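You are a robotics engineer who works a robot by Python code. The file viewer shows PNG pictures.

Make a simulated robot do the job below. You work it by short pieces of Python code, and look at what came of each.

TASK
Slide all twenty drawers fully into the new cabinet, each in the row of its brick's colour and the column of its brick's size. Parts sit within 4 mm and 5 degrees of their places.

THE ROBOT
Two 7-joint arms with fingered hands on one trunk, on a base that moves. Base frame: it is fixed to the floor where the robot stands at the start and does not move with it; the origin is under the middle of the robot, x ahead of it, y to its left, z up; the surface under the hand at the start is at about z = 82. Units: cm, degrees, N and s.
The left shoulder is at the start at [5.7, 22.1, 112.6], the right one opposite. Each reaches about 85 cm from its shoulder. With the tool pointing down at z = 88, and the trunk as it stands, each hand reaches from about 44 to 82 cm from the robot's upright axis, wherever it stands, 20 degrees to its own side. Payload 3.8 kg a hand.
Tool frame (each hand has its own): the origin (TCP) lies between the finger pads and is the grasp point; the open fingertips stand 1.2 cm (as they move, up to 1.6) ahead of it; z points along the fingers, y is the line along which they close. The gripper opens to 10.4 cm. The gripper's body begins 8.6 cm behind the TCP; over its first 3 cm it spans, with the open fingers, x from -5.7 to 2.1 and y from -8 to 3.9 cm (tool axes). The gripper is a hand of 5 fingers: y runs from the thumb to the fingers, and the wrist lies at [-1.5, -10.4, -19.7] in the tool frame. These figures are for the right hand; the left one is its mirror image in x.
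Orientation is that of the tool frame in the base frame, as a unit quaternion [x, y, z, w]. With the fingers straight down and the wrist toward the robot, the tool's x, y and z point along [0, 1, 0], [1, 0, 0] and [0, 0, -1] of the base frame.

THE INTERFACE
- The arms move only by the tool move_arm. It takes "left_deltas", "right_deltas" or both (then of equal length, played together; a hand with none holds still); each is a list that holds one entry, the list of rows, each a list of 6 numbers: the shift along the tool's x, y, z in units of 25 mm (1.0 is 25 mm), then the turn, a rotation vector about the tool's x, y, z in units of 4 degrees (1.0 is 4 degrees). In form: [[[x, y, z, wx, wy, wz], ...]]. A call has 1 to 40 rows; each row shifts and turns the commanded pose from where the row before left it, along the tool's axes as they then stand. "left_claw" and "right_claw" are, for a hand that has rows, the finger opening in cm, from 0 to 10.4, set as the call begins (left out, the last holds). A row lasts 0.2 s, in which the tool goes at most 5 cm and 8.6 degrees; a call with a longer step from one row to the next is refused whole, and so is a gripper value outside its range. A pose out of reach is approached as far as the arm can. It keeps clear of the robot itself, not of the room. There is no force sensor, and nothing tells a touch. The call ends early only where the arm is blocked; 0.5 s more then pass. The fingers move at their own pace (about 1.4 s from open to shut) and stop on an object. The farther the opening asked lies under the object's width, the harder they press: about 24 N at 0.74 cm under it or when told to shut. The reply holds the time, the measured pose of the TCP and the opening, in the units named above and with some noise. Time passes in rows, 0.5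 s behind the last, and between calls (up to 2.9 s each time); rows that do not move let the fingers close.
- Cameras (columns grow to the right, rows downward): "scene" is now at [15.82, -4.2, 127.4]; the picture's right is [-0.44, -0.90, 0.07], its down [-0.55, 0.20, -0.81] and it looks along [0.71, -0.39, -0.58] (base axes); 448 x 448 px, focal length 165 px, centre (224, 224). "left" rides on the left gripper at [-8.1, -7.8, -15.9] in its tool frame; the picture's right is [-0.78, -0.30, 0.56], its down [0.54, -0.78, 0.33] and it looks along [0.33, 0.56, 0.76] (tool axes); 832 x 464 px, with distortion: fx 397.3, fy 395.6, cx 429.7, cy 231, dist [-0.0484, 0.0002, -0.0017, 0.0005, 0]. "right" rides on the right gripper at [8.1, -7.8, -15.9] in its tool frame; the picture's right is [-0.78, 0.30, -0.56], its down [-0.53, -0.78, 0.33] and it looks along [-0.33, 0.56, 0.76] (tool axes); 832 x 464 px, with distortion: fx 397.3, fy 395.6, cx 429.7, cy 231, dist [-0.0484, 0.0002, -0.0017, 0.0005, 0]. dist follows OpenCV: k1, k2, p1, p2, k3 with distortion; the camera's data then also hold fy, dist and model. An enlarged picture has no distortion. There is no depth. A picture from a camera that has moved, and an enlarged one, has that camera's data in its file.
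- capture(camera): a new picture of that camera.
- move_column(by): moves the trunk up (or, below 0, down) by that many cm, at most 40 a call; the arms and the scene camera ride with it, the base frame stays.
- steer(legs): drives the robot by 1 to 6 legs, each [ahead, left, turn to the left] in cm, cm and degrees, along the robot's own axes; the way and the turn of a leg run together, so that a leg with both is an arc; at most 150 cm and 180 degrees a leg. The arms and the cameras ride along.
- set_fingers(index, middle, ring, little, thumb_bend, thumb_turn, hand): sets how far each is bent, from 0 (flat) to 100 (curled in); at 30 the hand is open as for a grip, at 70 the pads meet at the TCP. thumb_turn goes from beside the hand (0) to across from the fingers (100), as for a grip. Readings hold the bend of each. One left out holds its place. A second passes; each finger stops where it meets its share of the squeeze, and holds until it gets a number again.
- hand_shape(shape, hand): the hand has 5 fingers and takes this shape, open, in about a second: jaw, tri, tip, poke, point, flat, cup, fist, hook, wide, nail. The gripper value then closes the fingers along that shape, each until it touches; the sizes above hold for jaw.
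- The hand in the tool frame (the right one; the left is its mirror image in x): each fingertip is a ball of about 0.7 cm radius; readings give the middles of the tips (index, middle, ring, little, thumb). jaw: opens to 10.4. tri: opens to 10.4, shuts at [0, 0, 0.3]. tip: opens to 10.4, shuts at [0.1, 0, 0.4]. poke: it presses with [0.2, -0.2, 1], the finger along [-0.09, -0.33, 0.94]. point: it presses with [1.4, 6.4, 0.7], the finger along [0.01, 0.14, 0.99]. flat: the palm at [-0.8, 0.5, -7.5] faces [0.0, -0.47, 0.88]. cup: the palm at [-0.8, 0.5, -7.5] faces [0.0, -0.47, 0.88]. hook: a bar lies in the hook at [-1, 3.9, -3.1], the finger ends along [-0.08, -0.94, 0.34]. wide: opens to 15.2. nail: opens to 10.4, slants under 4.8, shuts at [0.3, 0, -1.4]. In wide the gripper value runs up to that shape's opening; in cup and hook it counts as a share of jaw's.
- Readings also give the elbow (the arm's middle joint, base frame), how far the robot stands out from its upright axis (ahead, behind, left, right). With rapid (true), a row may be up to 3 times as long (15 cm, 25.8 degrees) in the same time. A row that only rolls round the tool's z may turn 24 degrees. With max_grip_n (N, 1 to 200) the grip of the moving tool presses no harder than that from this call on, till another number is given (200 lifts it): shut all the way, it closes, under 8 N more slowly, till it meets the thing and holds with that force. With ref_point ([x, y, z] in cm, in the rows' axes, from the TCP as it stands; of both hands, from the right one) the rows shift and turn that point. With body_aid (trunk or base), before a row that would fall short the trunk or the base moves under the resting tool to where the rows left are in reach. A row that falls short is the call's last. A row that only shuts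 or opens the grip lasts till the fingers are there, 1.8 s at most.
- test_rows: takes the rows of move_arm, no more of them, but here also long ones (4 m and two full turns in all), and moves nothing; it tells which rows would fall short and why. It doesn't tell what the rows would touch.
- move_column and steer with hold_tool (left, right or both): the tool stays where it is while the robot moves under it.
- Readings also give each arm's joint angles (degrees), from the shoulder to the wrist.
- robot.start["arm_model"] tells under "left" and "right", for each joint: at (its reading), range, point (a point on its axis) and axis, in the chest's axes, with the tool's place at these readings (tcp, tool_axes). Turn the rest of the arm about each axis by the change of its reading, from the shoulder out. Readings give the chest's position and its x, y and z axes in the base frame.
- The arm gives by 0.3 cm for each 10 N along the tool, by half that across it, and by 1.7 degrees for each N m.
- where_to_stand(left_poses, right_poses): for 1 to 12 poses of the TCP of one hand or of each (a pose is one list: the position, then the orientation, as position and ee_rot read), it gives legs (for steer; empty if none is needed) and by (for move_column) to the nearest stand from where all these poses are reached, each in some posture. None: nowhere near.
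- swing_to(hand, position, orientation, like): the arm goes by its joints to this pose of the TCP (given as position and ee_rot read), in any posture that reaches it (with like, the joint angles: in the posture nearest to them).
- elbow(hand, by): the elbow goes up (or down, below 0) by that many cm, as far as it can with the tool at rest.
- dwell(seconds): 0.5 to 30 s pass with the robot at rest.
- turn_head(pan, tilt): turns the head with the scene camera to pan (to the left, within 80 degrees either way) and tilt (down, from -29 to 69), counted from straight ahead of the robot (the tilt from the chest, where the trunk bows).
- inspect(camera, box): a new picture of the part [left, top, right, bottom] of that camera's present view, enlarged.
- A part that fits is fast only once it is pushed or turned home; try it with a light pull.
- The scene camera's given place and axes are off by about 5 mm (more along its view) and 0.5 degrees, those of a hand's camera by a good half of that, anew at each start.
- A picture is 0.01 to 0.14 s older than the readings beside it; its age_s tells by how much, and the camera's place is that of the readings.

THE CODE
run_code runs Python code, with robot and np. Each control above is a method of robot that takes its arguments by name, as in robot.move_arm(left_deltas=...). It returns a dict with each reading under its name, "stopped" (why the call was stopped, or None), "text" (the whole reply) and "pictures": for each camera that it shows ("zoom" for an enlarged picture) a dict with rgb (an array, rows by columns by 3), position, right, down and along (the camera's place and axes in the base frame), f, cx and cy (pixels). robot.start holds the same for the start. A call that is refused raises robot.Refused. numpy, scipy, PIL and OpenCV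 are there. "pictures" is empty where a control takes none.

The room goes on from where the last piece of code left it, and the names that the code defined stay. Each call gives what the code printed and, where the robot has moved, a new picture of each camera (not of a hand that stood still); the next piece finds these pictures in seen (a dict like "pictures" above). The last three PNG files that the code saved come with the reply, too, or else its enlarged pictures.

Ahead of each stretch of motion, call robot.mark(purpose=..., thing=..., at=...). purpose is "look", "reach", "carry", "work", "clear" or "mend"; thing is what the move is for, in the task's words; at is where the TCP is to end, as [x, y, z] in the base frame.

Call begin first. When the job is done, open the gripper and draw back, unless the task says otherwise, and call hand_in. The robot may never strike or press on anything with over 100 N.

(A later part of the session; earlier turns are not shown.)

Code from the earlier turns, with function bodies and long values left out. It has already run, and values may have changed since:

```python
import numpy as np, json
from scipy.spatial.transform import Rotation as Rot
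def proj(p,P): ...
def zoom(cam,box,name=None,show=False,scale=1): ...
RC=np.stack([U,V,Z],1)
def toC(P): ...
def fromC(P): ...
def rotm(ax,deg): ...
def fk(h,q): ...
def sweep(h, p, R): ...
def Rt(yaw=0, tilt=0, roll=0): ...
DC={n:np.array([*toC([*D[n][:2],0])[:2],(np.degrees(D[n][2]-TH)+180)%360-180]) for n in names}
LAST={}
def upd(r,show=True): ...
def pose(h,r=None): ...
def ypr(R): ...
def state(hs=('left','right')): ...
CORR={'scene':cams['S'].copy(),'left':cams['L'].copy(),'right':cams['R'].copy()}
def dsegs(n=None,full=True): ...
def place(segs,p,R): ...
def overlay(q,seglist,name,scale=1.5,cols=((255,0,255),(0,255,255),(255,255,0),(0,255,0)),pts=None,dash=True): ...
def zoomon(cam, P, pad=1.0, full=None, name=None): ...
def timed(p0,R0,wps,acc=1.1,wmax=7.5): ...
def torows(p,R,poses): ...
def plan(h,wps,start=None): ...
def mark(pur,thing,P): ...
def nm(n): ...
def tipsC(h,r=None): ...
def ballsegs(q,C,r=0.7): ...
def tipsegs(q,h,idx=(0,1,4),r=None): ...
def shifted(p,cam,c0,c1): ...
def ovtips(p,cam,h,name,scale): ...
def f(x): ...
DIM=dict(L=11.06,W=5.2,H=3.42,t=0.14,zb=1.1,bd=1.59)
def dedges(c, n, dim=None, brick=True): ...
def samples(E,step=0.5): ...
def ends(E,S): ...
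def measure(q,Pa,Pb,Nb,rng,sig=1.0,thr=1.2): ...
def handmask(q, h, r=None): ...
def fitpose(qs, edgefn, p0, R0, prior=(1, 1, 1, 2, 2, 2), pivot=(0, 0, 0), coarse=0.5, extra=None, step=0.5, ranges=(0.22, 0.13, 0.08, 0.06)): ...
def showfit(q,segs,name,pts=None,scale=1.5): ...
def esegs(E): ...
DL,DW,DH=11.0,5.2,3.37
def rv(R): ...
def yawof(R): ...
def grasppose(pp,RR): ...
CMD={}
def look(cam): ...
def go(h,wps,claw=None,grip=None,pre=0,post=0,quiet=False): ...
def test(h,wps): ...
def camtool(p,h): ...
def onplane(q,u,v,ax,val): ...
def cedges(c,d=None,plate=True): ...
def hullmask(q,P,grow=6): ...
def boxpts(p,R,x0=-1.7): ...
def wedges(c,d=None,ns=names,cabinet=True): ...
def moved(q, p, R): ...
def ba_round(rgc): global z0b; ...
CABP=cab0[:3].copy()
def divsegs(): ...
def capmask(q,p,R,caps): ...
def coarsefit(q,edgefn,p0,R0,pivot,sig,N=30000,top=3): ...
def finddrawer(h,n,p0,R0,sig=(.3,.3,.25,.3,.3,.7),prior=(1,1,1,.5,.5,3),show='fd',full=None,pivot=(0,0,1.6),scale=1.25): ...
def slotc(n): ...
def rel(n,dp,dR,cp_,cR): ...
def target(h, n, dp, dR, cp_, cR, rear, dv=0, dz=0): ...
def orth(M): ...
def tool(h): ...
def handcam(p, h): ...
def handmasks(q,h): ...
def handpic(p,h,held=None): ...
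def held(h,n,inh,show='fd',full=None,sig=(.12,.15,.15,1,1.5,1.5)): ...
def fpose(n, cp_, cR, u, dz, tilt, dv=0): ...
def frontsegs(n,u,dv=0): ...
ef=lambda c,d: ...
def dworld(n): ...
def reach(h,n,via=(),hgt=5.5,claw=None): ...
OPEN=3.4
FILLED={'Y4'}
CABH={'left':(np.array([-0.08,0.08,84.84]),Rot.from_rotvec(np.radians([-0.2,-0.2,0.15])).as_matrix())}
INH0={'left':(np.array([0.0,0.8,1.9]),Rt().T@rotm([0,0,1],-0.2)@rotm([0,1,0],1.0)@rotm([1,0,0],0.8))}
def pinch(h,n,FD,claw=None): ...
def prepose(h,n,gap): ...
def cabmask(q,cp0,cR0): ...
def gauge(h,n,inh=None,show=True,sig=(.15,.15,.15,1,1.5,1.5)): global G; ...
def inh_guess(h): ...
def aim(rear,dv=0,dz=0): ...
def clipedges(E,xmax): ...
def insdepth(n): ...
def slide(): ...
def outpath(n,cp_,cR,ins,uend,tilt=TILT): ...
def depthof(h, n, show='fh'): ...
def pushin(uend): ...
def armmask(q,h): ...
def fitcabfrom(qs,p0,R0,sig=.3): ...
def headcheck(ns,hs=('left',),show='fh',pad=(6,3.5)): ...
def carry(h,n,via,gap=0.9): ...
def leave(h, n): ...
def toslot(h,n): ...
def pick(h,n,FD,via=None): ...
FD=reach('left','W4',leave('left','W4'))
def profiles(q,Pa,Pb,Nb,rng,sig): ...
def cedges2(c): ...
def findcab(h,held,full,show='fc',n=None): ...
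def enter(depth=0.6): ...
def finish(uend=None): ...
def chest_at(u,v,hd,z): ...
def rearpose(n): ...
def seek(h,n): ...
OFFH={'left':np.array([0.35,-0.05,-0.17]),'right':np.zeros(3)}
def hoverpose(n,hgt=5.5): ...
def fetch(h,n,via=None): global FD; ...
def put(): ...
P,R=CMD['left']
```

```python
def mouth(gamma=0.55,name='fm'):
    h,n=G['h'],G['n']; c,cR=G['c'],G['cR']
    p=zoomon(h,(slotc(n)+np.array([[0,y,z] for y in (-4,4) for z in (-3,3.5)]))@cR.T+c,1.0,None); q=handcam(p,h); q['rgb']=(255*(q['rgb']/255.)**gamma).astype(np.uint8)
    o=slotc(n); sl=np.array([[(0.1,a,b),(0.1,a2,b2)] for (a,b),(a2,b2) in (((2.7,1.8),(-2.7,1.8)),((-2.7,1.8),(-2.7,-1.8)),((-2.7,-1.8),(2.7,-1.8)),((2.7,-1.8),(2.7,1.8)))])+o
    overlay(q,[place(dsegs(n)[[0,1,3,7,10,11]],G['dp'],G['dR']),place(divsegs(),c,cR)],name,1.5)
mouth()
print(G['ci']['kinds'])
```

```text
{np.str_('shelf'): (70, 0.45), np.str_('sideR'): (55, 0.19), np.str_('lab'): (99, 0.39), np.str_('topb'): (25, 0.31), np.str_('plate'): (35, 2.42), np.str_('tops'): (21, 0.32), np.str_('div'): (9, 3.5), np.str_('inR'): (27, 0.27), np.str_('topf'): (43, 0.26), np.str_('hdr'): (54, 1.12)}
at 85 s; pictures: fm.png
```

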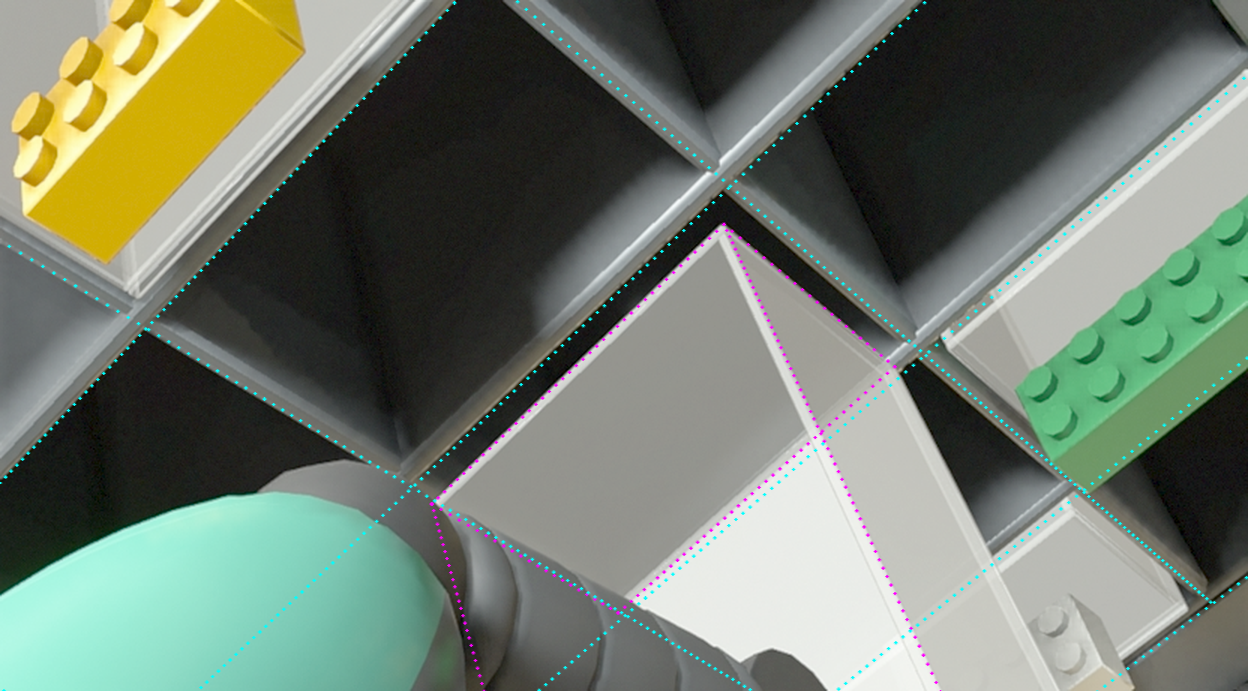

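```python
def enter(depth=0.6):
    h,n=G['h'],G['n']; r0=G['rear'][0]
    e0=pose(h)[0]-CMD[h][0]
    w=[(*aim(min(-0.15,r0+0.1)),0.25),(*aim(depth),0.3)]; fin=[aim(x) for x in (depth,DL)]
    if not go(h,w,quiet=True): return False
    e=pose(h)[0]-CMD[h][0]; full,_=look(h); p,R=tool(h); dp0,dR0=p+R@G['inh'][0],R@G['inh'][1]
    c,cR,ci=findcab(h,(dp0,dR0),full,n=n,show=None)
    q=handpic(zoomon(h,place(dsegs(n),dp0,dR0),1.15,full),h)
    ef=lambda cc,d:clipedges(dedges(cc,n,d),DL-depth-1.0)
    a,b=coarsefit(q,ef,dp0,dR0,(0,0,1.6),(.08,.12,.08,.4,.6,.9),N=10000)
    dp,dR,inf=fitpose([q],ef,a,b,prior=(.1,.1,.1,.5,.5,.5),coarse=0,pivot=(0,0,1.6),ranges=(0.1,0.06),step=0.4)
    print('entered: reading err',e,'(before',e0,') inl',round(inf['inl'],2)); r=rel(n,dp,dR,c,cR)
    q2=dict(q);q2['mask']=None; showfit(q2,[place(esegs(ef(dR.T@(q['position']-dp),DIM)),dp,dR)],'fe',inf['pts'][0],1.0)
    G.update(fin=fin,depth=depth,c2=c,cR2=cR)
    return abs(r[0][0]-depth)<0.22 and abs(r[0][1])<0.22 and abs(r[0][2])<0.3
mark('carry',nm('B4'),CMD['left'][0]+[5,0,0])
put()
```

```text
cabinet [-0.22  0.09 84.88] rot [-0.43  0.04  0.24] n 423 inl 0.83 sd [0.01 0.   0.01 0.03 0.04 0.11] div (1, 4.11)
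entered: reading err [-0.08  0.05 -0.04] (before [-0.14 -0.01 -0.05] ) inl 0.89
against slot: rear [0.69 0.05 0.05] front [-10.31   0.02   0.04] rot [ 0.07 -0.07  0.17]
left 5 rows at [-7.19 -2.77 94.84] ypr [-2.54  0.85  1.5 ] err [-0.06 -0.1  -0.1 ] [ 0.24 -0.23 -0.14] w 1.4 q [76.5, 15.6, -94.0, 83.2, 38.5, -69.7, 76.6]
left 17 rows at [-5.03 -2.76 93.45] ypr [ 0.2  41.03  0.03] err [-0.04 -0.05 -0.02] [ 0.45 -0.07 -0.02] w 3.44 q [69.4, 13.5, -109.8, 85.4, -14.6, -77.0, 113.4]
cabinet (head) [-0.45  0.09 84.75] [ 0.03 -0.1   0.15] inl 0.95 525
  B4 front at u=-0.16 (edge 29.8)
at 93 s; pictures: scene, left, fe.png, fh.png
```

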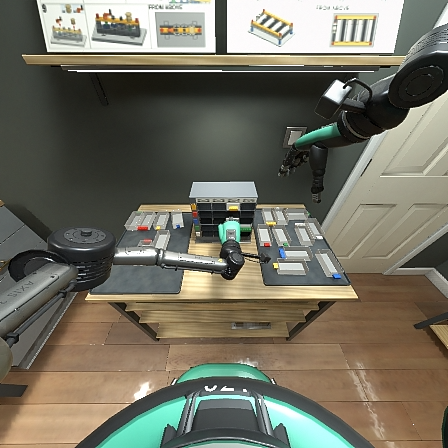

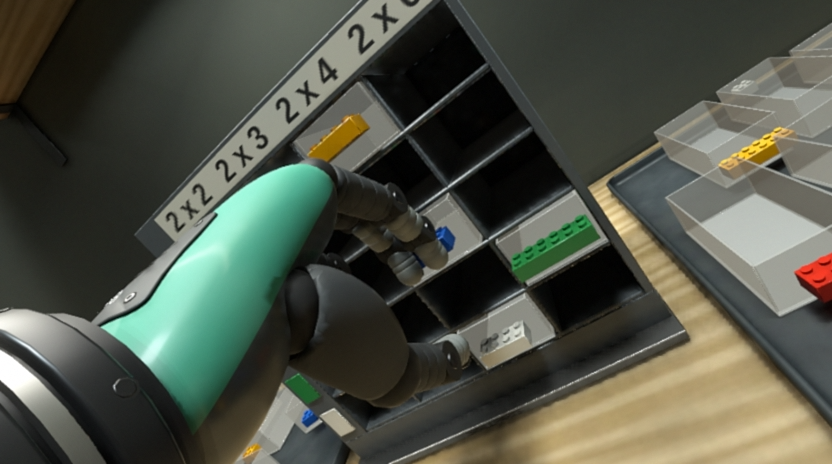

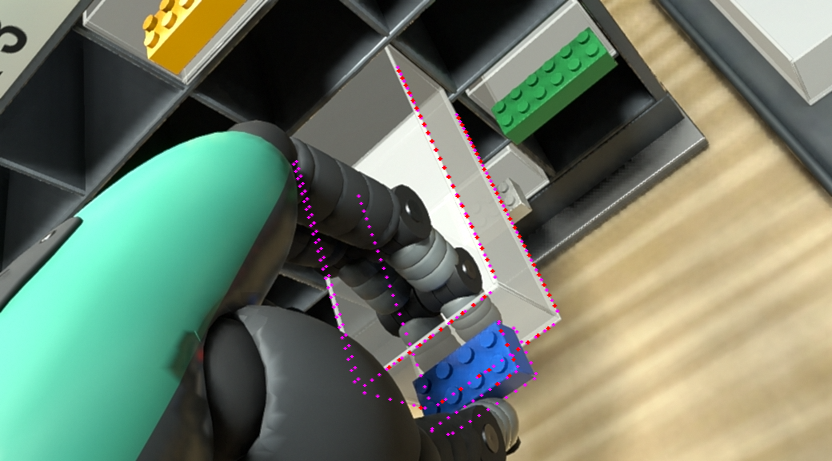

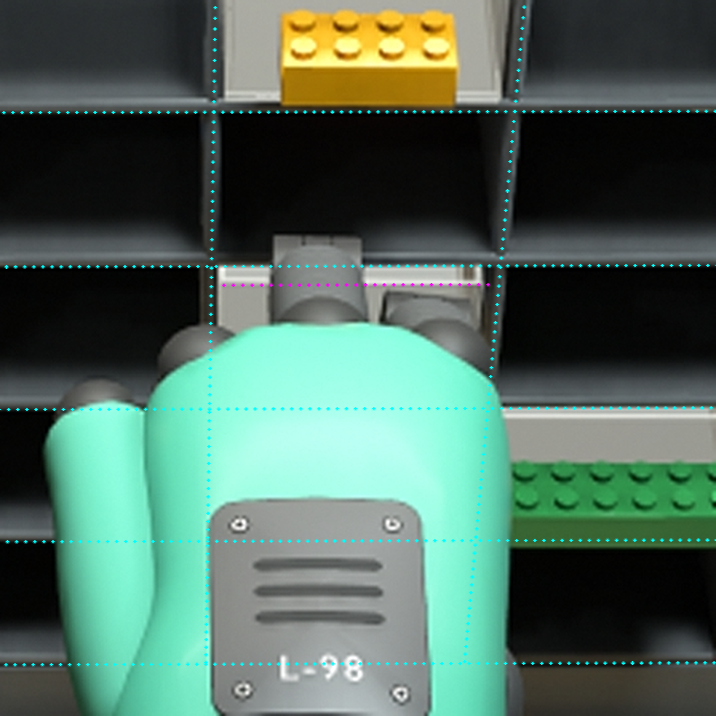

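```python
UEND=-2.74
def nudge(u):
    h,n=G['h'],G['n']; P,R=CMD[h]; go(h,[(P+G['cR2']@[0.04-u,0,0],R,0.3)],quiet=True); return headcheck([n],hs=(h,))[n]
def finish(uend=None):
    h,n=G['h'],G['n']
    if not pushin(UEND if uend is None else uend): return None
    FILLED.add(n); u=headcheck([n],hs=(h,))[n]
    if -0.7<u<-0.1: u=nudge(u)
    return u
nudge(-0.16)
def go2(wl,wr,lclaw=None,rclaw=None):
    rows={h:plan(h,w,tool(h)) for h,w in (('left',wl),('right',wr))}; N=max(len(r) for r in rows.values())
    kw={h+'_deltas':[r+[[0.]*6]*(N-len(r))] for h,r in rows.items()}
    t=robot.test_rows(**kw)['text']
    if not t.startswith('every row is in reach'): print(t); return False
    if lclaw is not None: kw['left_claw']=lclaw
    if rclaw is not None: kw['right_claw']=rclaw
    upd(robot.move_arm(**kw)); good=True
    for h,w in (('left',wl),('right',wr)):
        p,R=pose(h); e=p-w[-1][0]; ok=np.linalg.norm(e)<0.7 and not LAST.get('stopped'); CMD[h]=(np.array(w[-1][0],float),w[-1][1]) if ok else None; good&=ok
        print(h,N,'rows at',p,'err',e,rv(R@w[-1][1].T),'q',LAST[h+'_joint angles'])
    return good
mark('reach',nm('W3'),grasppose(*dworld('W3'))[0])
upd(robot.hand_shape(shape='tri',hand='right')); print(LAST['right_fingertips'])
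P,R=CMD['left']
wl=[(np.array([-13.,P[1],P[2]]),Rt(0,28),2.6,5),(np.array([-13.,24,94]),Rt(0,4),3.8,8),(np.array([-6,33,93.]),Rt(5),3.5)]
wr=[(*hoverpose('W3'),3.5)]
CMD['right']=None
go2(wl,wr,rclaw=OPEN); state()
```

```text
cabinet (head) [-0.43  0.1  84.75] [ 0.02 -0.15  0.17] inl 0.95 521
  B4 front at u=0.00 (edge 26.2)
[[0.86, 5.8, 0.3], [-0.87, 5.9, 0.4], [-2.49, -0.71, -5.14], [-3.65, -0.91, -5.72], [-0.01, -5.94, 0.12]]
right hand would fall short: row 14, 15, 16, 17 (row 14: joint 1 at its end (1 is at the shoulder); short by 0.7 cm and 0.0 degrees; another posture of the arm reaches the last pose; with body_aid the robot looks for a place from which the rows are in reach)
left fingertips at the last pose, as now bent (base frame): [[61.7, -1.8, 92.8], [62.1, -0.2, 92.8], [59.5, 2.2, 98.8], [59.8, 3.4, 99.4], [57.2, 0.3, 92.9]]
right fingertips at the last pose, as now bent (base frame): [[43.8, -75.4, 89.2], [43.3, -77.1, 89.1], [36.5, -76.3, 94.7], [35.9, -77.3, 95.2], [32.6, -72.1, 89.3]]
left [-4.78 -2.78 93.47] yaw/tilt/roll [ 0.31 41.15 -0.08] w 3.44 q [70.4, 13.2, -110.7, 85.2, -13.7, -77.0, 114.2] elbow [-33.08  26.92 116.97]
right [-17.41 -16.31 122.17] yaw/tilt/roll [20.32 -0.08 -0.41] w 10.19 q [-24.3, 124.1, 43.1, 120.7, 100.8, -53.1, 36.5] elbow [-50.01 -44.43 143.66]
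at 94 s; pictures: scene, fh.png
```

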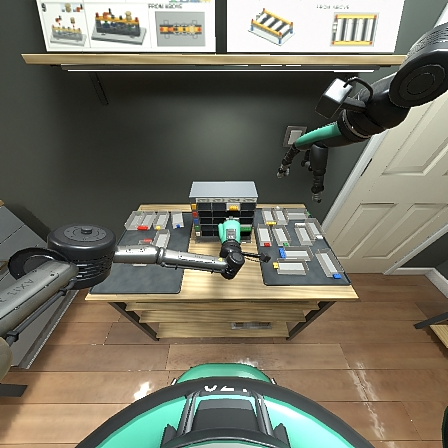

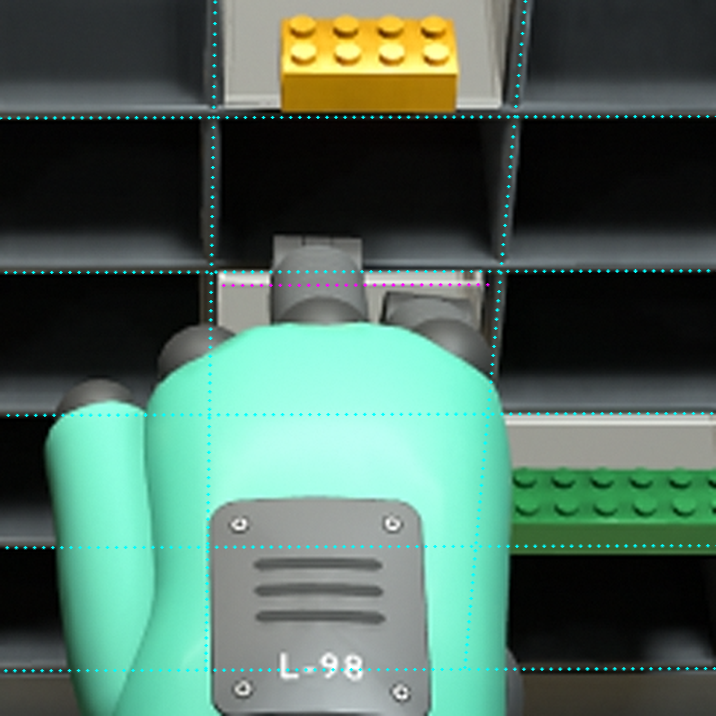

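```python
def chest():
    return toC(LAST['chest position']),RC.T@np.array(LAST['chest axes']).T
def postures(h,P,R,ch=None):
    ch=ch or chest(); o=sweep(h,ch[1].T@(np.array(P)-ch[0]),ch[1].T@R); return [(m,q,ch[0]+ch[1]@e) for m,q,e in o]
def swingpath(h,q0,q1,ch=None):
    ch=ch or chest()
    for t in np.linspace(0,1,9):
        p,R,pts,_=fk(h,np.array(q0)+(np.array(q1)-np.array(q0))*t); print('  ',ch[0]+ch[1]@p,ypr(ch[1]@R).round(0),'elbow',(ch[0]+ch[1]@pts[3]).round(0))
P,R=hoverpose('W3')
for m,q,e in postures('right',P+[-2,0,6],R):
    if q[5]<0 and m>10: print(int(m),q.round(0),e.round(0))
for n in ('B6','Y3'):
    print(n)
    for m,q,e in postures('right',*grasppose(*dworld(n)))[::1]:
        if m>3: print(int(m),q.round(0),e.round(0))
```

```text
108.]
38 [ 39.  16.  22.  68.  15. -75. -27.] [-41. -30. 108.]
35 [ 40.  13.  27.  68.  11. -76. -30.] [-40. -29. 108.]
32 [ 42.  10.  31.  68.   7. -76. -34.] [-40. -28. 108.]
29 [ 44.   7.  36.  68.   2. -77. -37.] [-39. -26. 109.]
26 [ 46.   4.  40.  68.  -2. -77. -40.] [-38. -25. 109.]
24 [ 49.   1.  45.  68.  -6. -76. -43.] [-37. -24. 110.]
21 [ 51.  -1.  50.  68. -11. -76. -47.] [-36. -23. 111.]
19 [ 54.  -3.  55.  68. -15. -75. -50.] [-36. -22. 112.]
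17 [ 57.  -5.  60.  68. -19. -74. -53.] [-35. -21. 113.]
16 [ 60.  -7.  65.  68. -23. -73. -56.] [-34. -20. 114.]
14 [ 64.  -8.  70.  68. -28. -72. -59.] [-34. -20. 115.]
13 [ 67.  -9.  76.  68. -32. -70. -62.] [-33. -19. 117.]
13 [ 71. -10.  81.  68. -36. -68. -65.] [-32. -19. 118.]
12 [ 74. -10.  87.  68. -40. -66. -67.] [-32. -19. 120.]
12 [ 78. -10.  92.  68. -44. -64. -70.] [-32. -19. 121.]
13 [ 81. -10.  98.  68. -48. -62. -72.] [-31. -19. 123.]
13 [ 85.  -9. 103.  68. -52. -60. -75.] [-31. -19. 124.]
14 [ 88.  -8. 108.  68. -56. -57. -77.] [-31. -20. 126.]
15 [ 92.  -7. 114.  68. -60. -54. -79.] [-31. -20. 127.]
17 [ 95.  -6. 119.  68. -64. -52. -81.] [-31. -21. 129.]
19 [ 98.  -4. 124.  68. -68. -49. -83.] [-31. -22. 130.]
18 [101.  -2. 129.  68. -72. -46. -84.] [-31. -23. 131.]
13 [103.   1. 134.  68. -76. -43. -85.] [-31. -24. 132.]
18 [ 101.   58. -129.   68.  101.  -27.    9.] [-42. -45. 129.]
28 [  95.   60. -119.   68.   95.  -30.   10.] [-43. -45. 128.]
38 [  88.   61. -108.   68.   90.  -33.   10.] [-44. -45. 126.]
50 [ 81.  62. -97.  68.  85. -36.  10.] [-44. -46. 125.]
61 [ 73.  62. -85.  68.  81. -39.   9.] [-45. -46. 123.]
66 [ 66.  61. -74.  68.  76. -42.   8.] [-45. -46. 122.]
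66 [ 59.  60. -63.  68.  72. -46.   7.] [-45. -45. 120.]
66 [ 53.  58. -53.  68.  68. -48.   6.] [-45. -45. 119.]
63 [ 48.  56. -44.  68.  64. -51.   4.] [-45. -44. 117.]
60 [ 44.  53. -36.  68.  60. -54.   2.] [-45. -44. 116.]
58 [ 41.  50. -29.  68.  56. -57.   0.] [-45. -43. 115.]
55 [ 39.  47. -22.  68.  52. -59.  -2.] [-45. -42. 113.]
53 [ 37.  44. -16.  68.  48. -62.  -4.] [-45. -41. 112.]
50 [ 36.  40. -11.  68.  44. -64.  -7.] [-45. -40. 111.]
48 [ 36.  37.  -6.  68.  40. -66.  -9.] [-44. -38. 110.]
46 [ 35.  33.  -1.  68.  36. -68. -12.] [-44. -37. 110.]
44 [ 35.  30.   4.  68.  32. -70. -15.] [-44. -36. 109.]
B6
15 [ 30.  -8.  -3.  65. -43. -97.  92.] [-43. -17. 104.]
15 [ 30.  -8.  -3.  65. 137.  97. -88.] [-43. -17. 104.]
11 [ 30. -11.   2.  65. -48. -94.  90.] [-44. -16. 105.]
11 [ 30. -11.   2.  65. 132.  94. -90.] [-44. -16. 105.]
8 [ 31. -15.   7.  65. -53. -92.  88.] [-44. -14. 105.]
8 [ 31. -15.   7.  65. 127.  92. -92.] [-44. -14. 105.]
5 [ 31. -18.  12.  65. -58. -89.  86.] [-44. -13. 105.]
5 [ 31. -18.  12.  65. 122.  89. -94.] [-44. -13. 105.]
3 [  93.   14. -143.   65.   90.  -71.  145.] [-31. -26. 126.]
3 [  93.   14. -143.   65.  -90.   71.  -35.] [-31. -26. 126.]
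9 [  90.   16. -138.   65.   85.  -74.  144.] [-31. -27. 125.]
9 [  90.   16. -138.   65.  -95.   74.  -36.] [-31. -27. 125.]
15 [  88.   19. -132.   65.   80.  -78.  144.] [-32. -28. 124.]
15 [  88.   19. -132.   65. -100.   78.  -36.] [-32. -28. 124.]
20 [  85.   21. -126.   65.   75.  -80.  143.] [-32. -29. 123.]
20 [  85.   21. -126.   65. -105.   80.  -37.] [-32. -29. 123.]
26 [  82.   23. -120.   65.   70.  -83.  142.] [-33. -30. 122.]
26 [  82.   23. -120.   65. -110.   83.  -38.] [-33. -30. 122.]
28 [  79.   24. -114.   65.   65.  -86.  141.] [-33. -31. 121.]
28 [  79.   24. -114.   65. -115.   86.  -39.] [-33. -31. 121.]
26 [  75.   25. -107.   65.   60.  -89.  140.] [-34. -31. 120.]
26 [  75.   25. -107.   65. -120.   89.  -40.] [-34. -31. 120.]
23 [  71.   26. -101.   65.   54.  -91.  138.] [-34. -31. 118.]
23 [  71.   26. -101.   65. -126.   91.  -42.] [-34. -31. 118.]
21 [ 68.  27. -94.  65.  49. -94. 136.] [-35. -32. 117.]
21 [  68.   27.  -94.   65. -131.   94.  -44.] [-35. -32. 117.]
18 [ 64.  27. -88.  65.  44. -96. 134.] [-36. -32. 116.]
18 [  64.   27.  -88.   65. -136.   96.  -46.] [-36. -32. 116.]
16 [ 60.  26. -81.  65.  38. -98. 132.] [-36. -32. 114.]
16 [  60.   26.  -81.   65. -142.   98.  -48.] [-36. -32. 114.]
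15 [  56.   26.  -74.   65.   33. -100.  129.] [-37. -31. 113.]
15 [  56.   26.  -74.   65. -147.  100.  -51.] [-37. -31. 113.]
13 [  53.   24.  -68.   65.   27. -101.  127.] [-38. -31. 112.]
11 [  53.   24.  -68.   65. -153.  101.  -53.] [-38. -31. 112.]
12 [  49.   23.  -62.   65.   21. -103.  124.] [-38. -30. 111.]
5 [  49.   23.  -62.   65. -159.  103.  -56.] [-38. -30. 111.]
11 [  46.   21.  -56.   65.   16. -104.  121.] [-39. -30. 109.]
10 [  43.   19.  -50.   65.   10. -104.  118.] [-40. -29. 108.]
10 [  41.   17.  -44.   65.    4. -105.  115.] [-40. -28. 108.]
10 [  39.   14.  -38.   65.   -2. -105.  111.] [-41. -27. 107.]
10 [  37.   11.  -33.   65.   -8. -104.  108.] [-41. -25. 106.]
11 [  35.    9.  -28.   65.  -14. -104.  105.] [-42. -24. 105.]
12 [  33.    5.  -23.   65.  -20. -103.  102.] [-42. -23. 105.]
4 [ 33.   5. -23.  65. 160. 103. -78.] [-42. -23. 105.]
13 [  32.    2.  -18.   65.  -26. -102.   99.] [-43. -21. 105.]
9 [ 32.   2. -18.  65. 154. 102. -81.] [-43. -21. 105.]
14 [  31.   -1.  -13.   65.  -31. -100.   97.] [-43. -20. 104.]
14 [ 31.  -1. -13.  65. 149. 100. -83.] [-43. -20. 104.]
16 [ 31.  -4.  -8.  65. -37. -98.  94.] [-43. -19. 104.]
16 [ 31.  -4.  -8.  65. 143.  98. -86.] [-43. -19. 104.]
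Y3
11 [  18.  -11.   -8.   80.  -46. -103.   93.] [-49. -15. 102.]
11 [ 18. -11.  -8.  80. 134. 103. -87.] [-49. -15. 102.]
7 [  18.  -15.   -3.   80.  -51. -100.   91.] [-49. -13. 102.]
7 [ 18. -15.  -3.  80. 129. 100. -89.] [-49. -13. 102.]
3 [ 18. -19.   1.  80. -56. -97.  88.] [-49. -12. 103.]
3 [ 18. -19.   1.  80. 124.  97. -92.] [-49. -12. 103.]
5 [  96.   14. -142.   80.   88.  -75.  159.] [-31. -27. 128.]
5 [  96.   14. -142.   80.  -92.   75.  -21.] [-31. -27. 128.]
10 [  93.   17. -137.   80.   83.  -78.  159.] [-31. -28. 127.]
10 [  93.   17. -137.   80.  -97.   78.  -21.] [-31. -28. 127.]
14 [  90.   20. -131.   80.   78.  -82.  158.] [-32. -29. 125.]
15 [  90.   20. -131.   80. -102.   82.  -22.] [-32. -29. 125.]
14 [  86.   22. -126.   80.   74.  -85.  157.] [-32. -30. 124.]
21 [  86.   22. -126.   80. -106.   85.  -23.] [-32. -30. 124.]
16 [  83.   25. -120.   80.   69.  -89.  156.] [-33. -31. 122.]
26 [  83.   25. -120.   80. -111.   89.  -24.] [-33. -31. 122.]
17 [  79.   26. -114.   80.   64.  -92.  154.] [-34. -32. 121.]
22 [  79.   26. -114.   80. -116.   92.  -26.] [-34. -32. 121.]
19 [  74.   28. -107.   80.   59.  -95.  153.] [-34. -32. 119.]
19 [  74.   28. -107.   80. -121.   95.  -27.] [-34. -32. 119.]
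16 [  70.   29. -101.   80.   54.  -99.  151.] [-35. -33. 118.]
16 [  70.   29. -101.   80. -126.   99.  -29.] [-35. -33. 118.]
13 [  65.   29.  -94.   80.   49. -101.  148.] [-36. -33. 116.]
13 [  65.   29.  -94.   80. -131.  101.  -32.] [-36. -33. 116.]
10 [  60.   29.  -87.   80.   44. -104.  146.] [-37. -33. 114.]
10 [  60.   29.  -87.   80. -136.  104.  -34.] [-37. -33. 114.]
8 [  56.   29.  -81.   80.   38. -107.  143.] [-38. -33. 113.]
8 [  56.   29.  -81.   80. -142.  107.  -37.] [-38. -33. 113.]
6 [  51.   28.  -74.   80.   33. -109.  140.] [-39. -32. 111.]
6 [  51.   28.  -74.   80. -147.  109.  -40.] [-39. -32. 111.]
4 [  47.   27.  -68.   80.   27. -110.  136.] [-40. -32. 110.]
4 [  47.   27.  -68.   80. -153.  110.  -44.] [-40. -32. 110.]
3 [  43.   25.  -62.   80.   21. -112.  133.] [-41. -31. 108.]
3 [  43.   25.  -62.   80. -159.  112.  -47.] [-41. -31. 108.]
3 [  23.    4.  -25.   80.  -23. -111.  106.] [-47. -22. 102.]
3 [ 23.   4. -25.  80. 157. 111. -74.] [-47. -22. 102.]
5 [  21.    0.  -21.   80.  -29. -110.  102.] [-48. -20. 102.]
5 [ 21.   0. -21.  80. 151. 110. -78.] [-48. -20. 102.]
7 [  20.   -3.  -16.   80.  -35. -108.   99.] [-48. -19. 102.]
7 [ 20.  -3. -16.  80. 145. 108. -81.] [-48. -19. 102.]
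9 [  19.   -7.  -12.   80.  -41. -106.   96.] [-49. -17. 102.]
9 [ 19.  -7. -12.  80. 139. 106. -84.] [-49. -17. 102.]
at 94 s; pictures: none, as the robot has not moved
```

```python
P,R=hoverpose('W3'); 
for off in ([-2,0,6],[-10,0,12]):
    c=[x for x in postures('right',P+off,R) if x[1][5]<0 and x[1][1]<90]
    m,q,e=min(c,key=lambda x:abs(x[1][2]+65)); print(off,q.round(0)); swingpath('right',LAST['right_joint angles'],q)
```

```text
[-2, 0, 6] [ 59.  60. -63.  68.  72. -46.   7.]
   [-17.41 -16.26 122.3 ] [20.  0. -0.] elbow [-50. -44. 144.]
   [-13.3  -26.72 124.32] [9. 6. 1.] elbow [-54. -47. 141.]
   [-11.57 -36.63 123.92] [-1.  9.  4.] elbow [-56. -49. 138.]
   [-11.08 -44.53 120.8 ] [-9. 10.  7.] elbow [-58. -50. 134.]
   [-10.69 -49.45 115.52] [-13.   9.  10.] elbow [-57. -50. 130.]
   [ -9.67 -51.13 109.21] [-14.   6.  11.] elbow [-56. -50. 126.]
   [ -7.8  -50.01 103.16] [-12.   4.  10.] elbow [-53. -49. 123.]
   [ -5.23 -47.14  98.39] [-7.  2.  6.] elbow [-49. -47. 121.]
   [ -2.15 -43.8   95.59] [-0.  0.  0.] elbow [-45. -45. 120.]
[-10, 0, 12] [ 66.  81. -73.  94.  75. -47.  18.]
   [-17.41 -16.26 122.3 ] [20.  0. -0.] elbow [-50. -44. 144.]
   [-14.82 -25.   123.15] [11.  3. -1.] elbow [-54. -46. 142.]
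   [-13.84 -32.96 122.73] [ 3.  6. -0.] elbow [-56. -48. 140.]
   [-13.78 -39.39 120.76] [-3.  7.  2.] elbow [-58. -49. 138.]
   [-13.9  -43.79 117.41] [-7.  6.  4.] elbow [-59. -50. 134.]
   [-13.68 -46.03 113.21] [-9.  5.  5.] elbow [-59. -50. 131.]
   [-12.93 -46.35 108.81] [-8.  3.  5.] elbow [-58. -50. 129.]
   [-11.7  -45.34 104.79] [-5.  2.  4.] elbow [-56. -50. 127.]
   [-10.15 -43.8  101.6 ] [-0.  0.  0.] elbow [-53. -50. 126.]
at 94 s; pictures: none, as the robot has not moved
```

```python
P,R=hoverpose('W3'); Ps=P+[-1.5,0,5]
c=[x for x in postures('right',Ps,R) if x[1][5]<0 and x[1][1]<90]; m,q,e=min(c,key=lambda x:abs(x[1][2]+75))
upd(robot.swing_to(hand='right',position=[float(x) for x in fromC(Ps)],orientation=[float(x) for x in Rot.from_matrix(RC@R).as_quat()],like=[float(x) for x in q])); state(('right',))
CMD['right']=(Ps,R) if np.linalg.norm(pose('right')[0]-Ps)<0.5 else None
if go2(wl,[(P,R,2.5)],rclaw=OPEN):
    print(LAST['right_fingertips']); FD=seek('right','W3')
    p=zoom('right',[330,220,510,400],'t1'); q=handcam(p,'right'); pt,Rt_=tool('right')
    overlay(q,[np.concatenate([ballsegs(q,pt+Rt_@np.array(LAST['right_fingertips'][i])) for i in (0,1,4)])],'t1',1.5)
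```

```text
right [ -1.65 -43.91  94.39] yaw/tilt/roll [-0.37  0.13  0.19] w 10.19 q [62.9, 59.2, -70.1, 65.4, 74.8, -42.5, 7.1] elbow [-44.41 -45.08 121.22]
left 16 rows at [-6.24 32.96 93.02] err [-0.24 -0.04  0.02] [ 0.17 -0.38  0.04] q [88.2, 61.8, -110.6, 93.8, 51.6, -41.2, 59.8]
right 16 rows at [ -0.26 -43.7   89.56] err [-0.12  0.09 -0.04] [ 0.19 -0.13 -0.19] q [60.3, 51.5, -69.5, 53.6, 77.1, -37.9, 0.6]
[[0.89, 2.4, 0.36], [-0.9, 2.42, 0.29], [-2.49, -0.69, -5.56], [-3.52, -0.74, -6.23], [0.05, -2.49, 0.26]]
drawer W3 [  0.63 -43.68  82.19] rot [-0.07 -0.1  -0.06] n 163 inl 0.94 sd [0.01 0.01 0.03 0.12 0.11 0.08]
   against the map [-0.01  0.12  0.01] 0.1
at 101 s; pictures: scene, right, left, fs.png, t1.png
```

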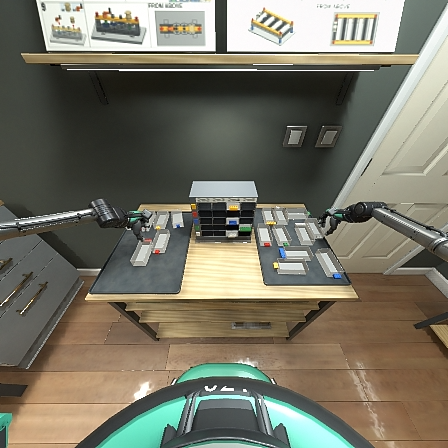

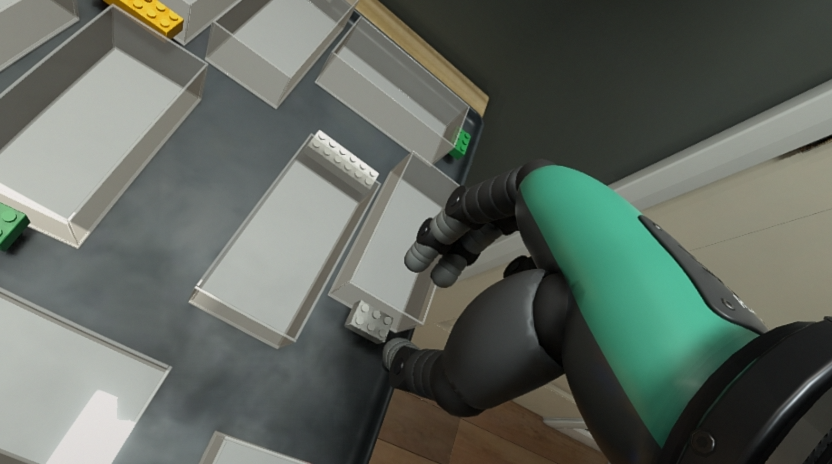

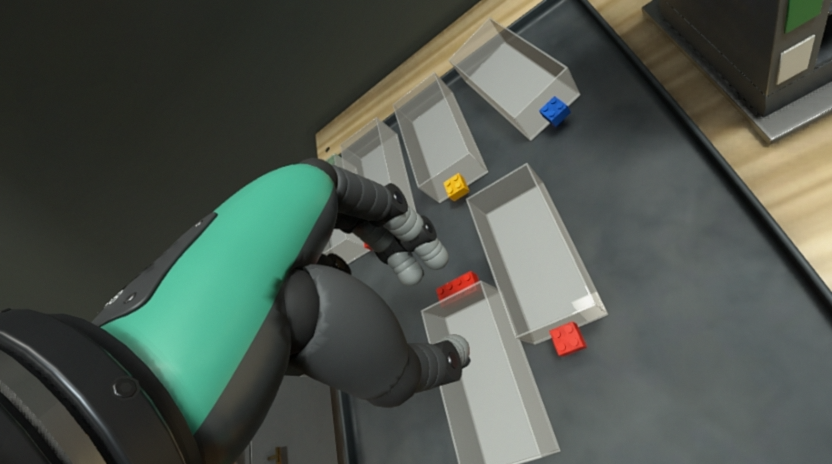

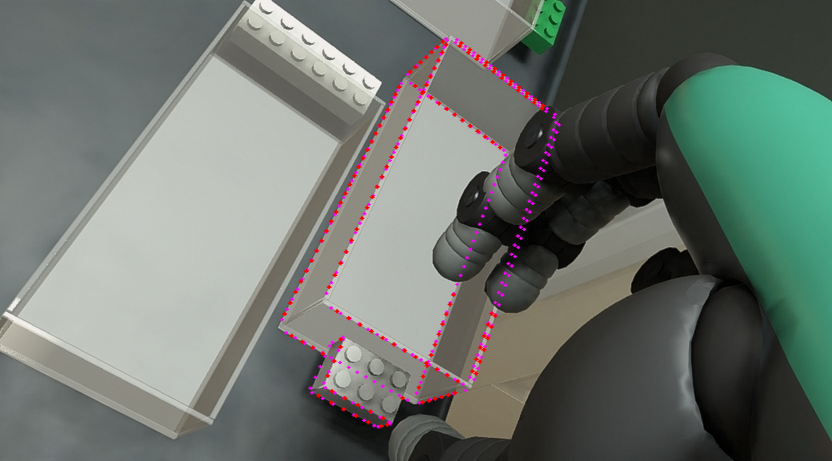

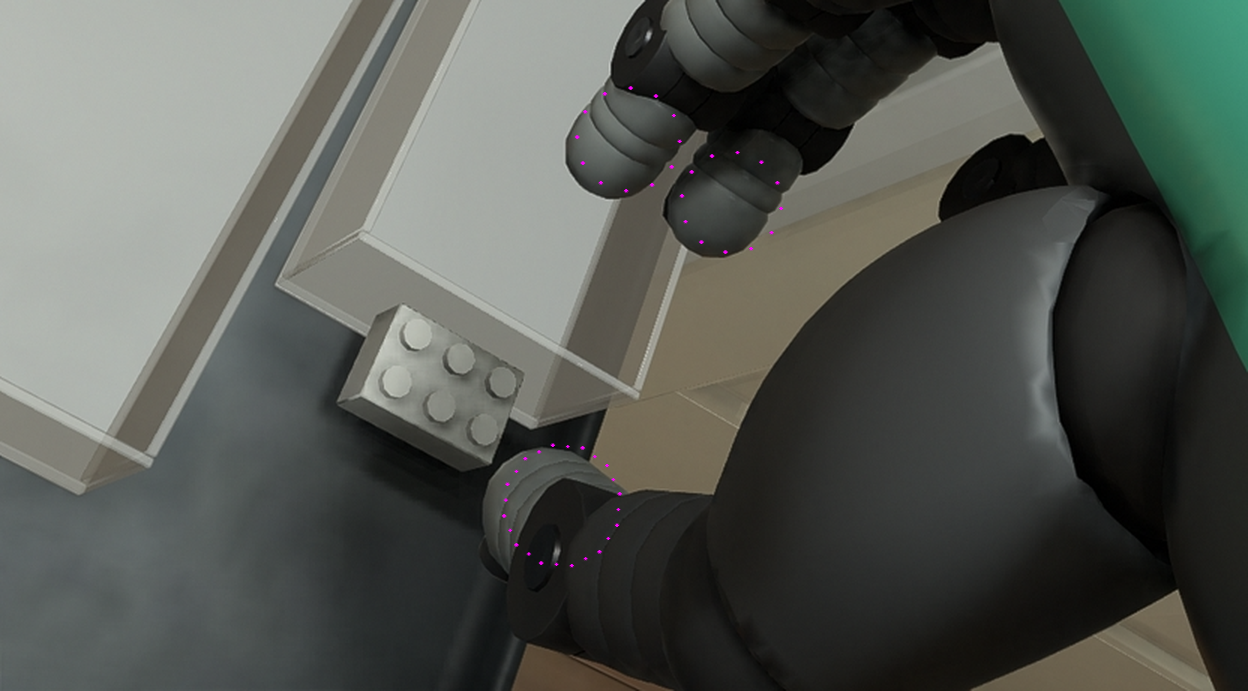

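```python
CORR['right']=np.array([0.15,-0.12,0,0,0,0.])
FD=seek('right','W3'); OFFH['right']=FD[0]-dworld('W3')[0]
INH0['right']=(np.array([0.0,0.78,1.92]),Rt().T@rotm([0,1,0],1.0))
CABH['right']=(CABP+OFFH['right'],rotm([0,0,1],0.15))
def findcab(h,held,full,show='fc',n=None):
    p0,R0=CABH[h]
    box=np.array([[0,v,z] for v in (14,-12) for z in (-3,22)])+p0
    q0=handcam(full,h); box=box[(box-q0['position'])@q0['along']>5]; uv=np.clip(proj(dict(q0,dist=None),box),[0,0],[832,464]); lo,hi=uv.min(0),uv.max(0)
    if h=='left': lo[0]=max(lo[0],100)
    else: hi[0]=min(hi[0],760)
    qs=[handpic(zoom(h,[*lo,*hi]),h,held)]
    c=p0+slotc(n); qs.append(handpic(zoomon(h,c+np.array([[0,v,z] for v in (-7,7) for z in (-6,6)]),1.0,full),h,held))
    for q in qs: q['mask']=q['mask']|cabmask(q,p0,R0)
    ef=lambda c,d:cedges2(c); pv=slotc(n); bestf=None
    for sr in (0.03,0.3):
        p1,R1=coarsefit(qs[0],ef,p0,R0,pv,(.28,.28,.22,sr,sr,sr),N=15000)
        r=fitpose(qs,ef,p1,R1,prior=(1,1,1,.25,.25,.25),coarse=0,pivot=pv,ranges=(0.16,0.12,0.08,0.06))
        if bestf is None or r[2]['n']*r[2]['inl']>1.05*bestf[2]['n']*bestf[2]['inl']: bestf=r
    pp,RR,inf=bestf
    print('cabinet',pp,'rot',rv(RR),'n',inf['n'],'inl',round(inf['inl'],2),'sd',inf['sd'])
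    if show: showfit(qs[0],[place(esegs(cedges2(RR.T@(qs[0]['position']-pp))),pp,RR)],show,inf['pts'][0],1.1)
    inf['qs']=qs; return pp,RR,inf
if pick('right','W3',FD): mouth()
```

```text
drawer W3 [  0.77 -43.74  82.31] rot [-0.07 -0.1  -0.06] n 159 inl 0.96 sd [0.01 0.01 0.03 0.12 0.11 0.08]
   against the map [0.13 0.06 0.14] 0.1
pinch width 1.53 [0.91, 1.08, 0.33] [-0.96, 1.22, 0.37] [-0.04, -1.94, 0.31]
right 21 rows at [-13.03   2.96  87.16] ypr [0.2  0.99 0.01] err [ 0.01  0.07 -0.01] [0.01 0.01 0.05] w 1.35 q [52.0, 19.3, -79.6, 90.9, 16.2, -74.5, 74.9]
drawer W3 [-12.58   2.85  85.33] rot [-2.14  0.16  2.53] n 128 inl 0.93 sd [0.03 0.02 0.04 0.13 0.13 0.09]
  in tool [-0.05  0.43  1.85] [ 1.16 -2.13 -2.4 ] inl 0.94 250
cabinet [-0.55 -0.15 85.25] rot [0.06 0.46 0.39] n 235 inl 0.7 sd [0.01 0.01 0.01 0.06 0.13 0.09]
against slot: rear [-1.02  0.71 -0.26] front [-12.01   0.3   -0.31] rot [-2.22 -0.3   2.14]
at 109 s; pictures: scene, right, fd.png, fc.png, fm.png
```

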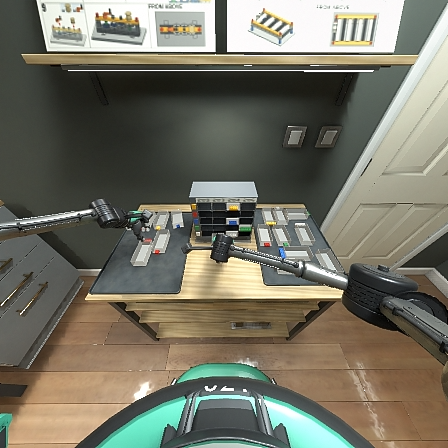

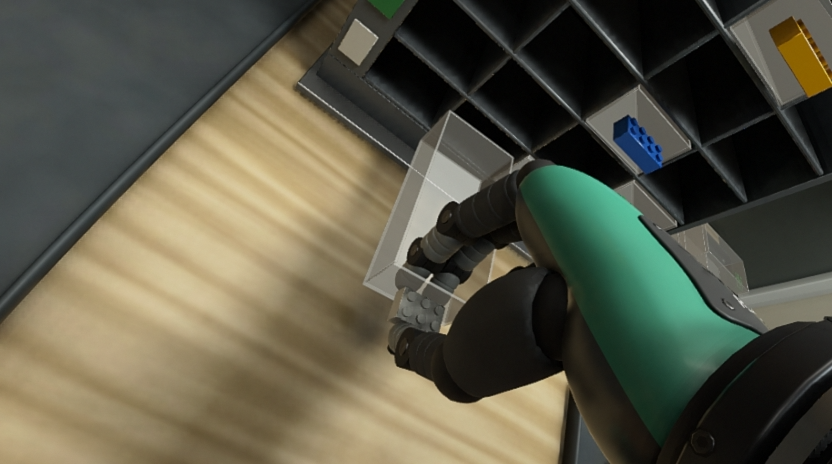

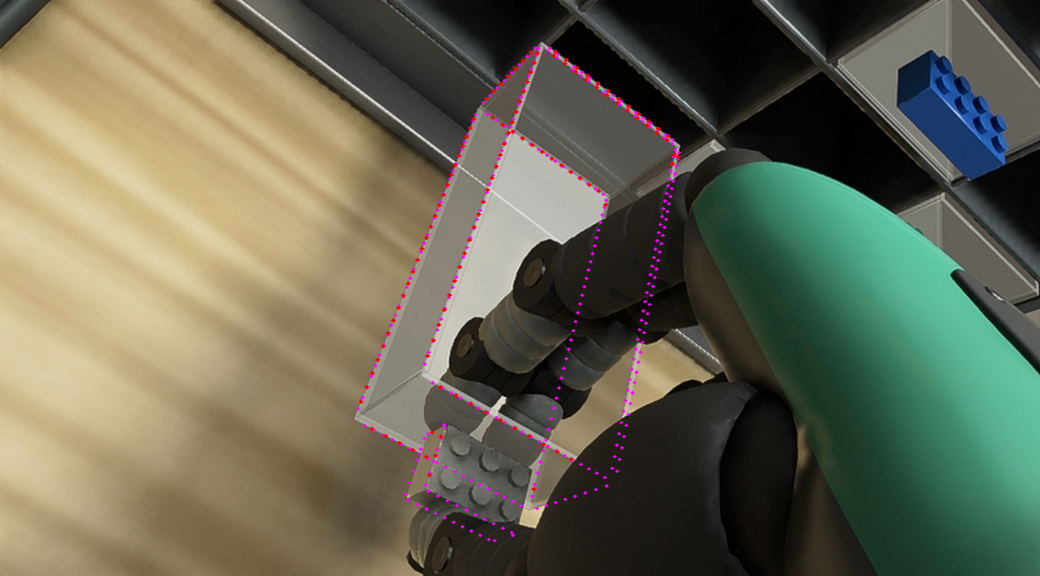

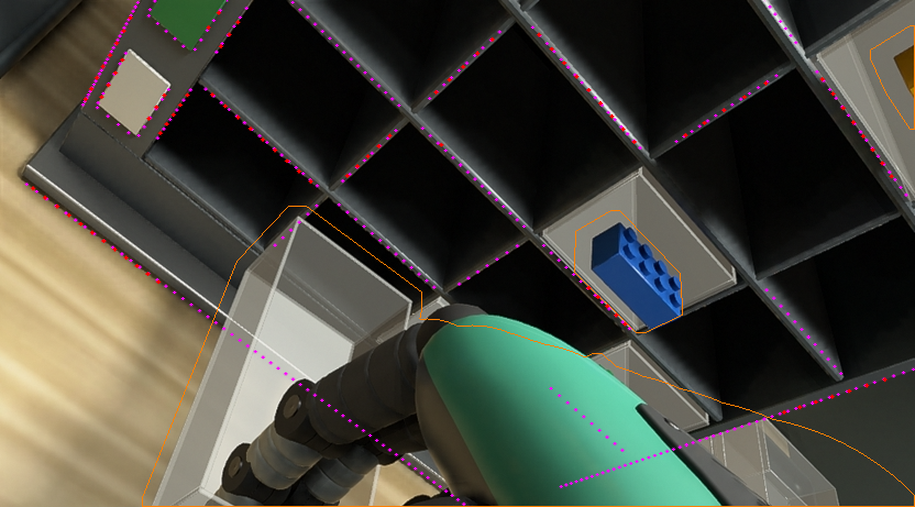

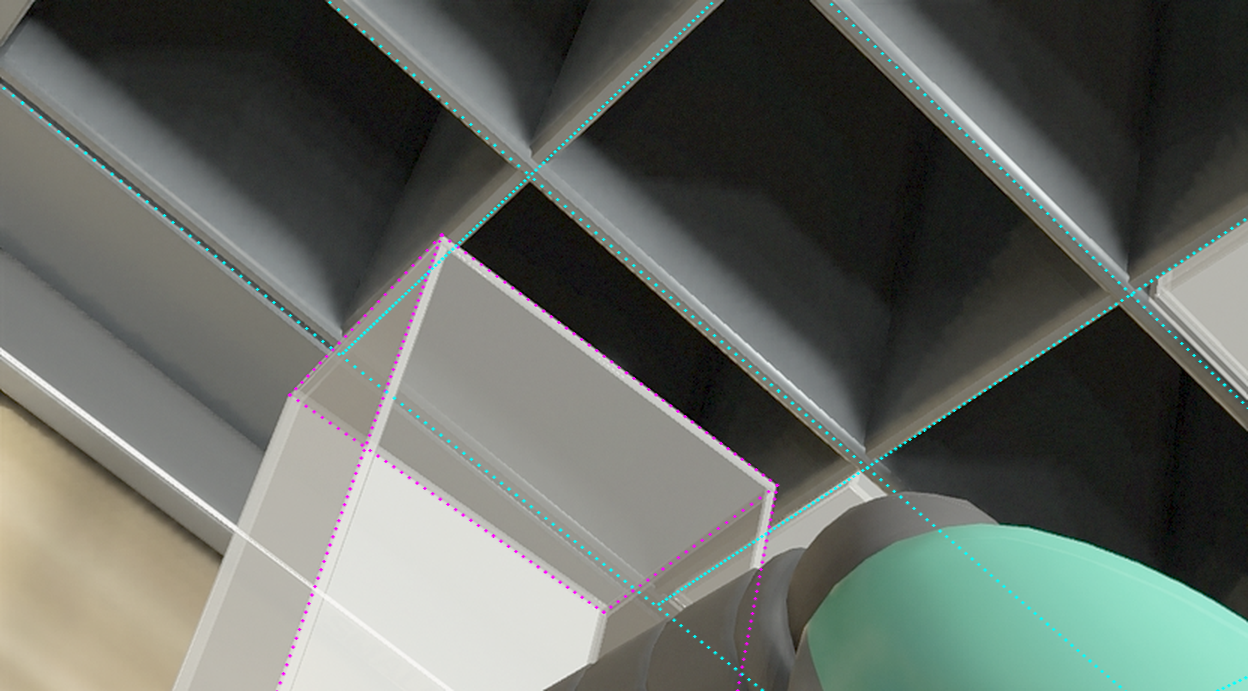

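```python
def findcab(h,held,full,show='fc',n=None):
    p0,R0=CABH[h]
    box=np.array([[0,v,z] for v in (14,-12) for z in (-3,22)])+p0
    q0=handcam(full,h); box=box[(box-q0['position'])@q0['along']>5]; uv=np.clip(proj(dict(q0,dist=None),box),[0,0],[832,464]); lo,hi=uv.min(0),uv.max(0)
    if h=='left': lo[0]=max(lo[0],100)
    else: hi[0]=min(hi[0],760)
    qs=[handpic(zoom(h,[*lo,*hi]),h,held)]
    c=p0+slotc(n); qs.append(handpic(zoomon(h,c+np.array([[0,v,z] for v in (-7,7) for z in (-6,6)]),1.0,full),h,held))
    for q in qs:
        q['mask']=q['mask']|cabmask(q,p0,R0); q['f32']=(90*np.log(np.minimum(q['rgb'].astype(np.float32),140)+0.25*np.maximum(q['rgb'].astype(np.float32)-140,0)+25)).astype(np.float32)
    ef=lambda c,d:cedges2(c); pv=slotc(n); bestf=None
    for k,sr in ((0,0.03),(0,0.3),(1,0.03),(1,0.2)):
        p1,R1=coarsefit(qs[k],ef,p0,R0,pv,(.28,.28,.22,sr,sr,sr),N=12000)
        r=fitpose(qs,ef,p1,R1,prior=(1,1,1,.25,.25,.25),coarse=0,pivot=pv,ranges=(0.16,0.12,0.08,0.06))
        if bestf is None or r[2]['n']*r[2]['inl']>1.04*bestf[2]['n']*bestf[2]['inl']: bestf=r
    pp,RR,inf=bestf
    print('cabinet',pp,'rot',rv(RR),'n',inf['n'],'inl',round(inf['inl'],2),'sd',inf['sd'])
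    if show: showfit(qs[0],[place(esegs(cedges2(RR.T@(qs[0]['position']-pp))),pp,RR)],show,inf['pts'][0],1.1)
    inf['qs']=qs; return pp,RR,inf
gauge('right','W3',G['inh']); mouth(); print(G['ci']['kinds'])
```

```text
drawer W3 [-12.58   2.85  85.33] rot [-2.12  0.16  2.53] n 128 inl 0.93 sd [0.03 0.02 0.04 0.14 0.14 0.09]
  in tool [-0.05  0.43  1.86] [ 1.16 -2.12 -2.4 ] inl 0.94 251
cabinet [-0.33 -0.12 84.98] rot [ 0.48 -0.01  0.  ] n 258 inl 0.86 sd [0.02 0.01 0.01 0.05 0.14 0.09]
against slot: rear [-1.25  0.69 -0.01] front [-12.24   0.21   0.04] rot [-2.62  0.18  2.53]
{np.str_('sideL'): (15, 0.7), np.str_('colh'): (8, 1.56), np.str_('shelf'): (125, 0.33), np.str_('sideR'): (7, 0.39), np.str_('plate'): (27, 3.64), np.str_('div'): (38, 0.44), np.str_('inL'): (17, 0.26), np.str_('colv'): (21, 0.76)}
at 109 s; pictures: fd.png, fc.png, fm.png
```

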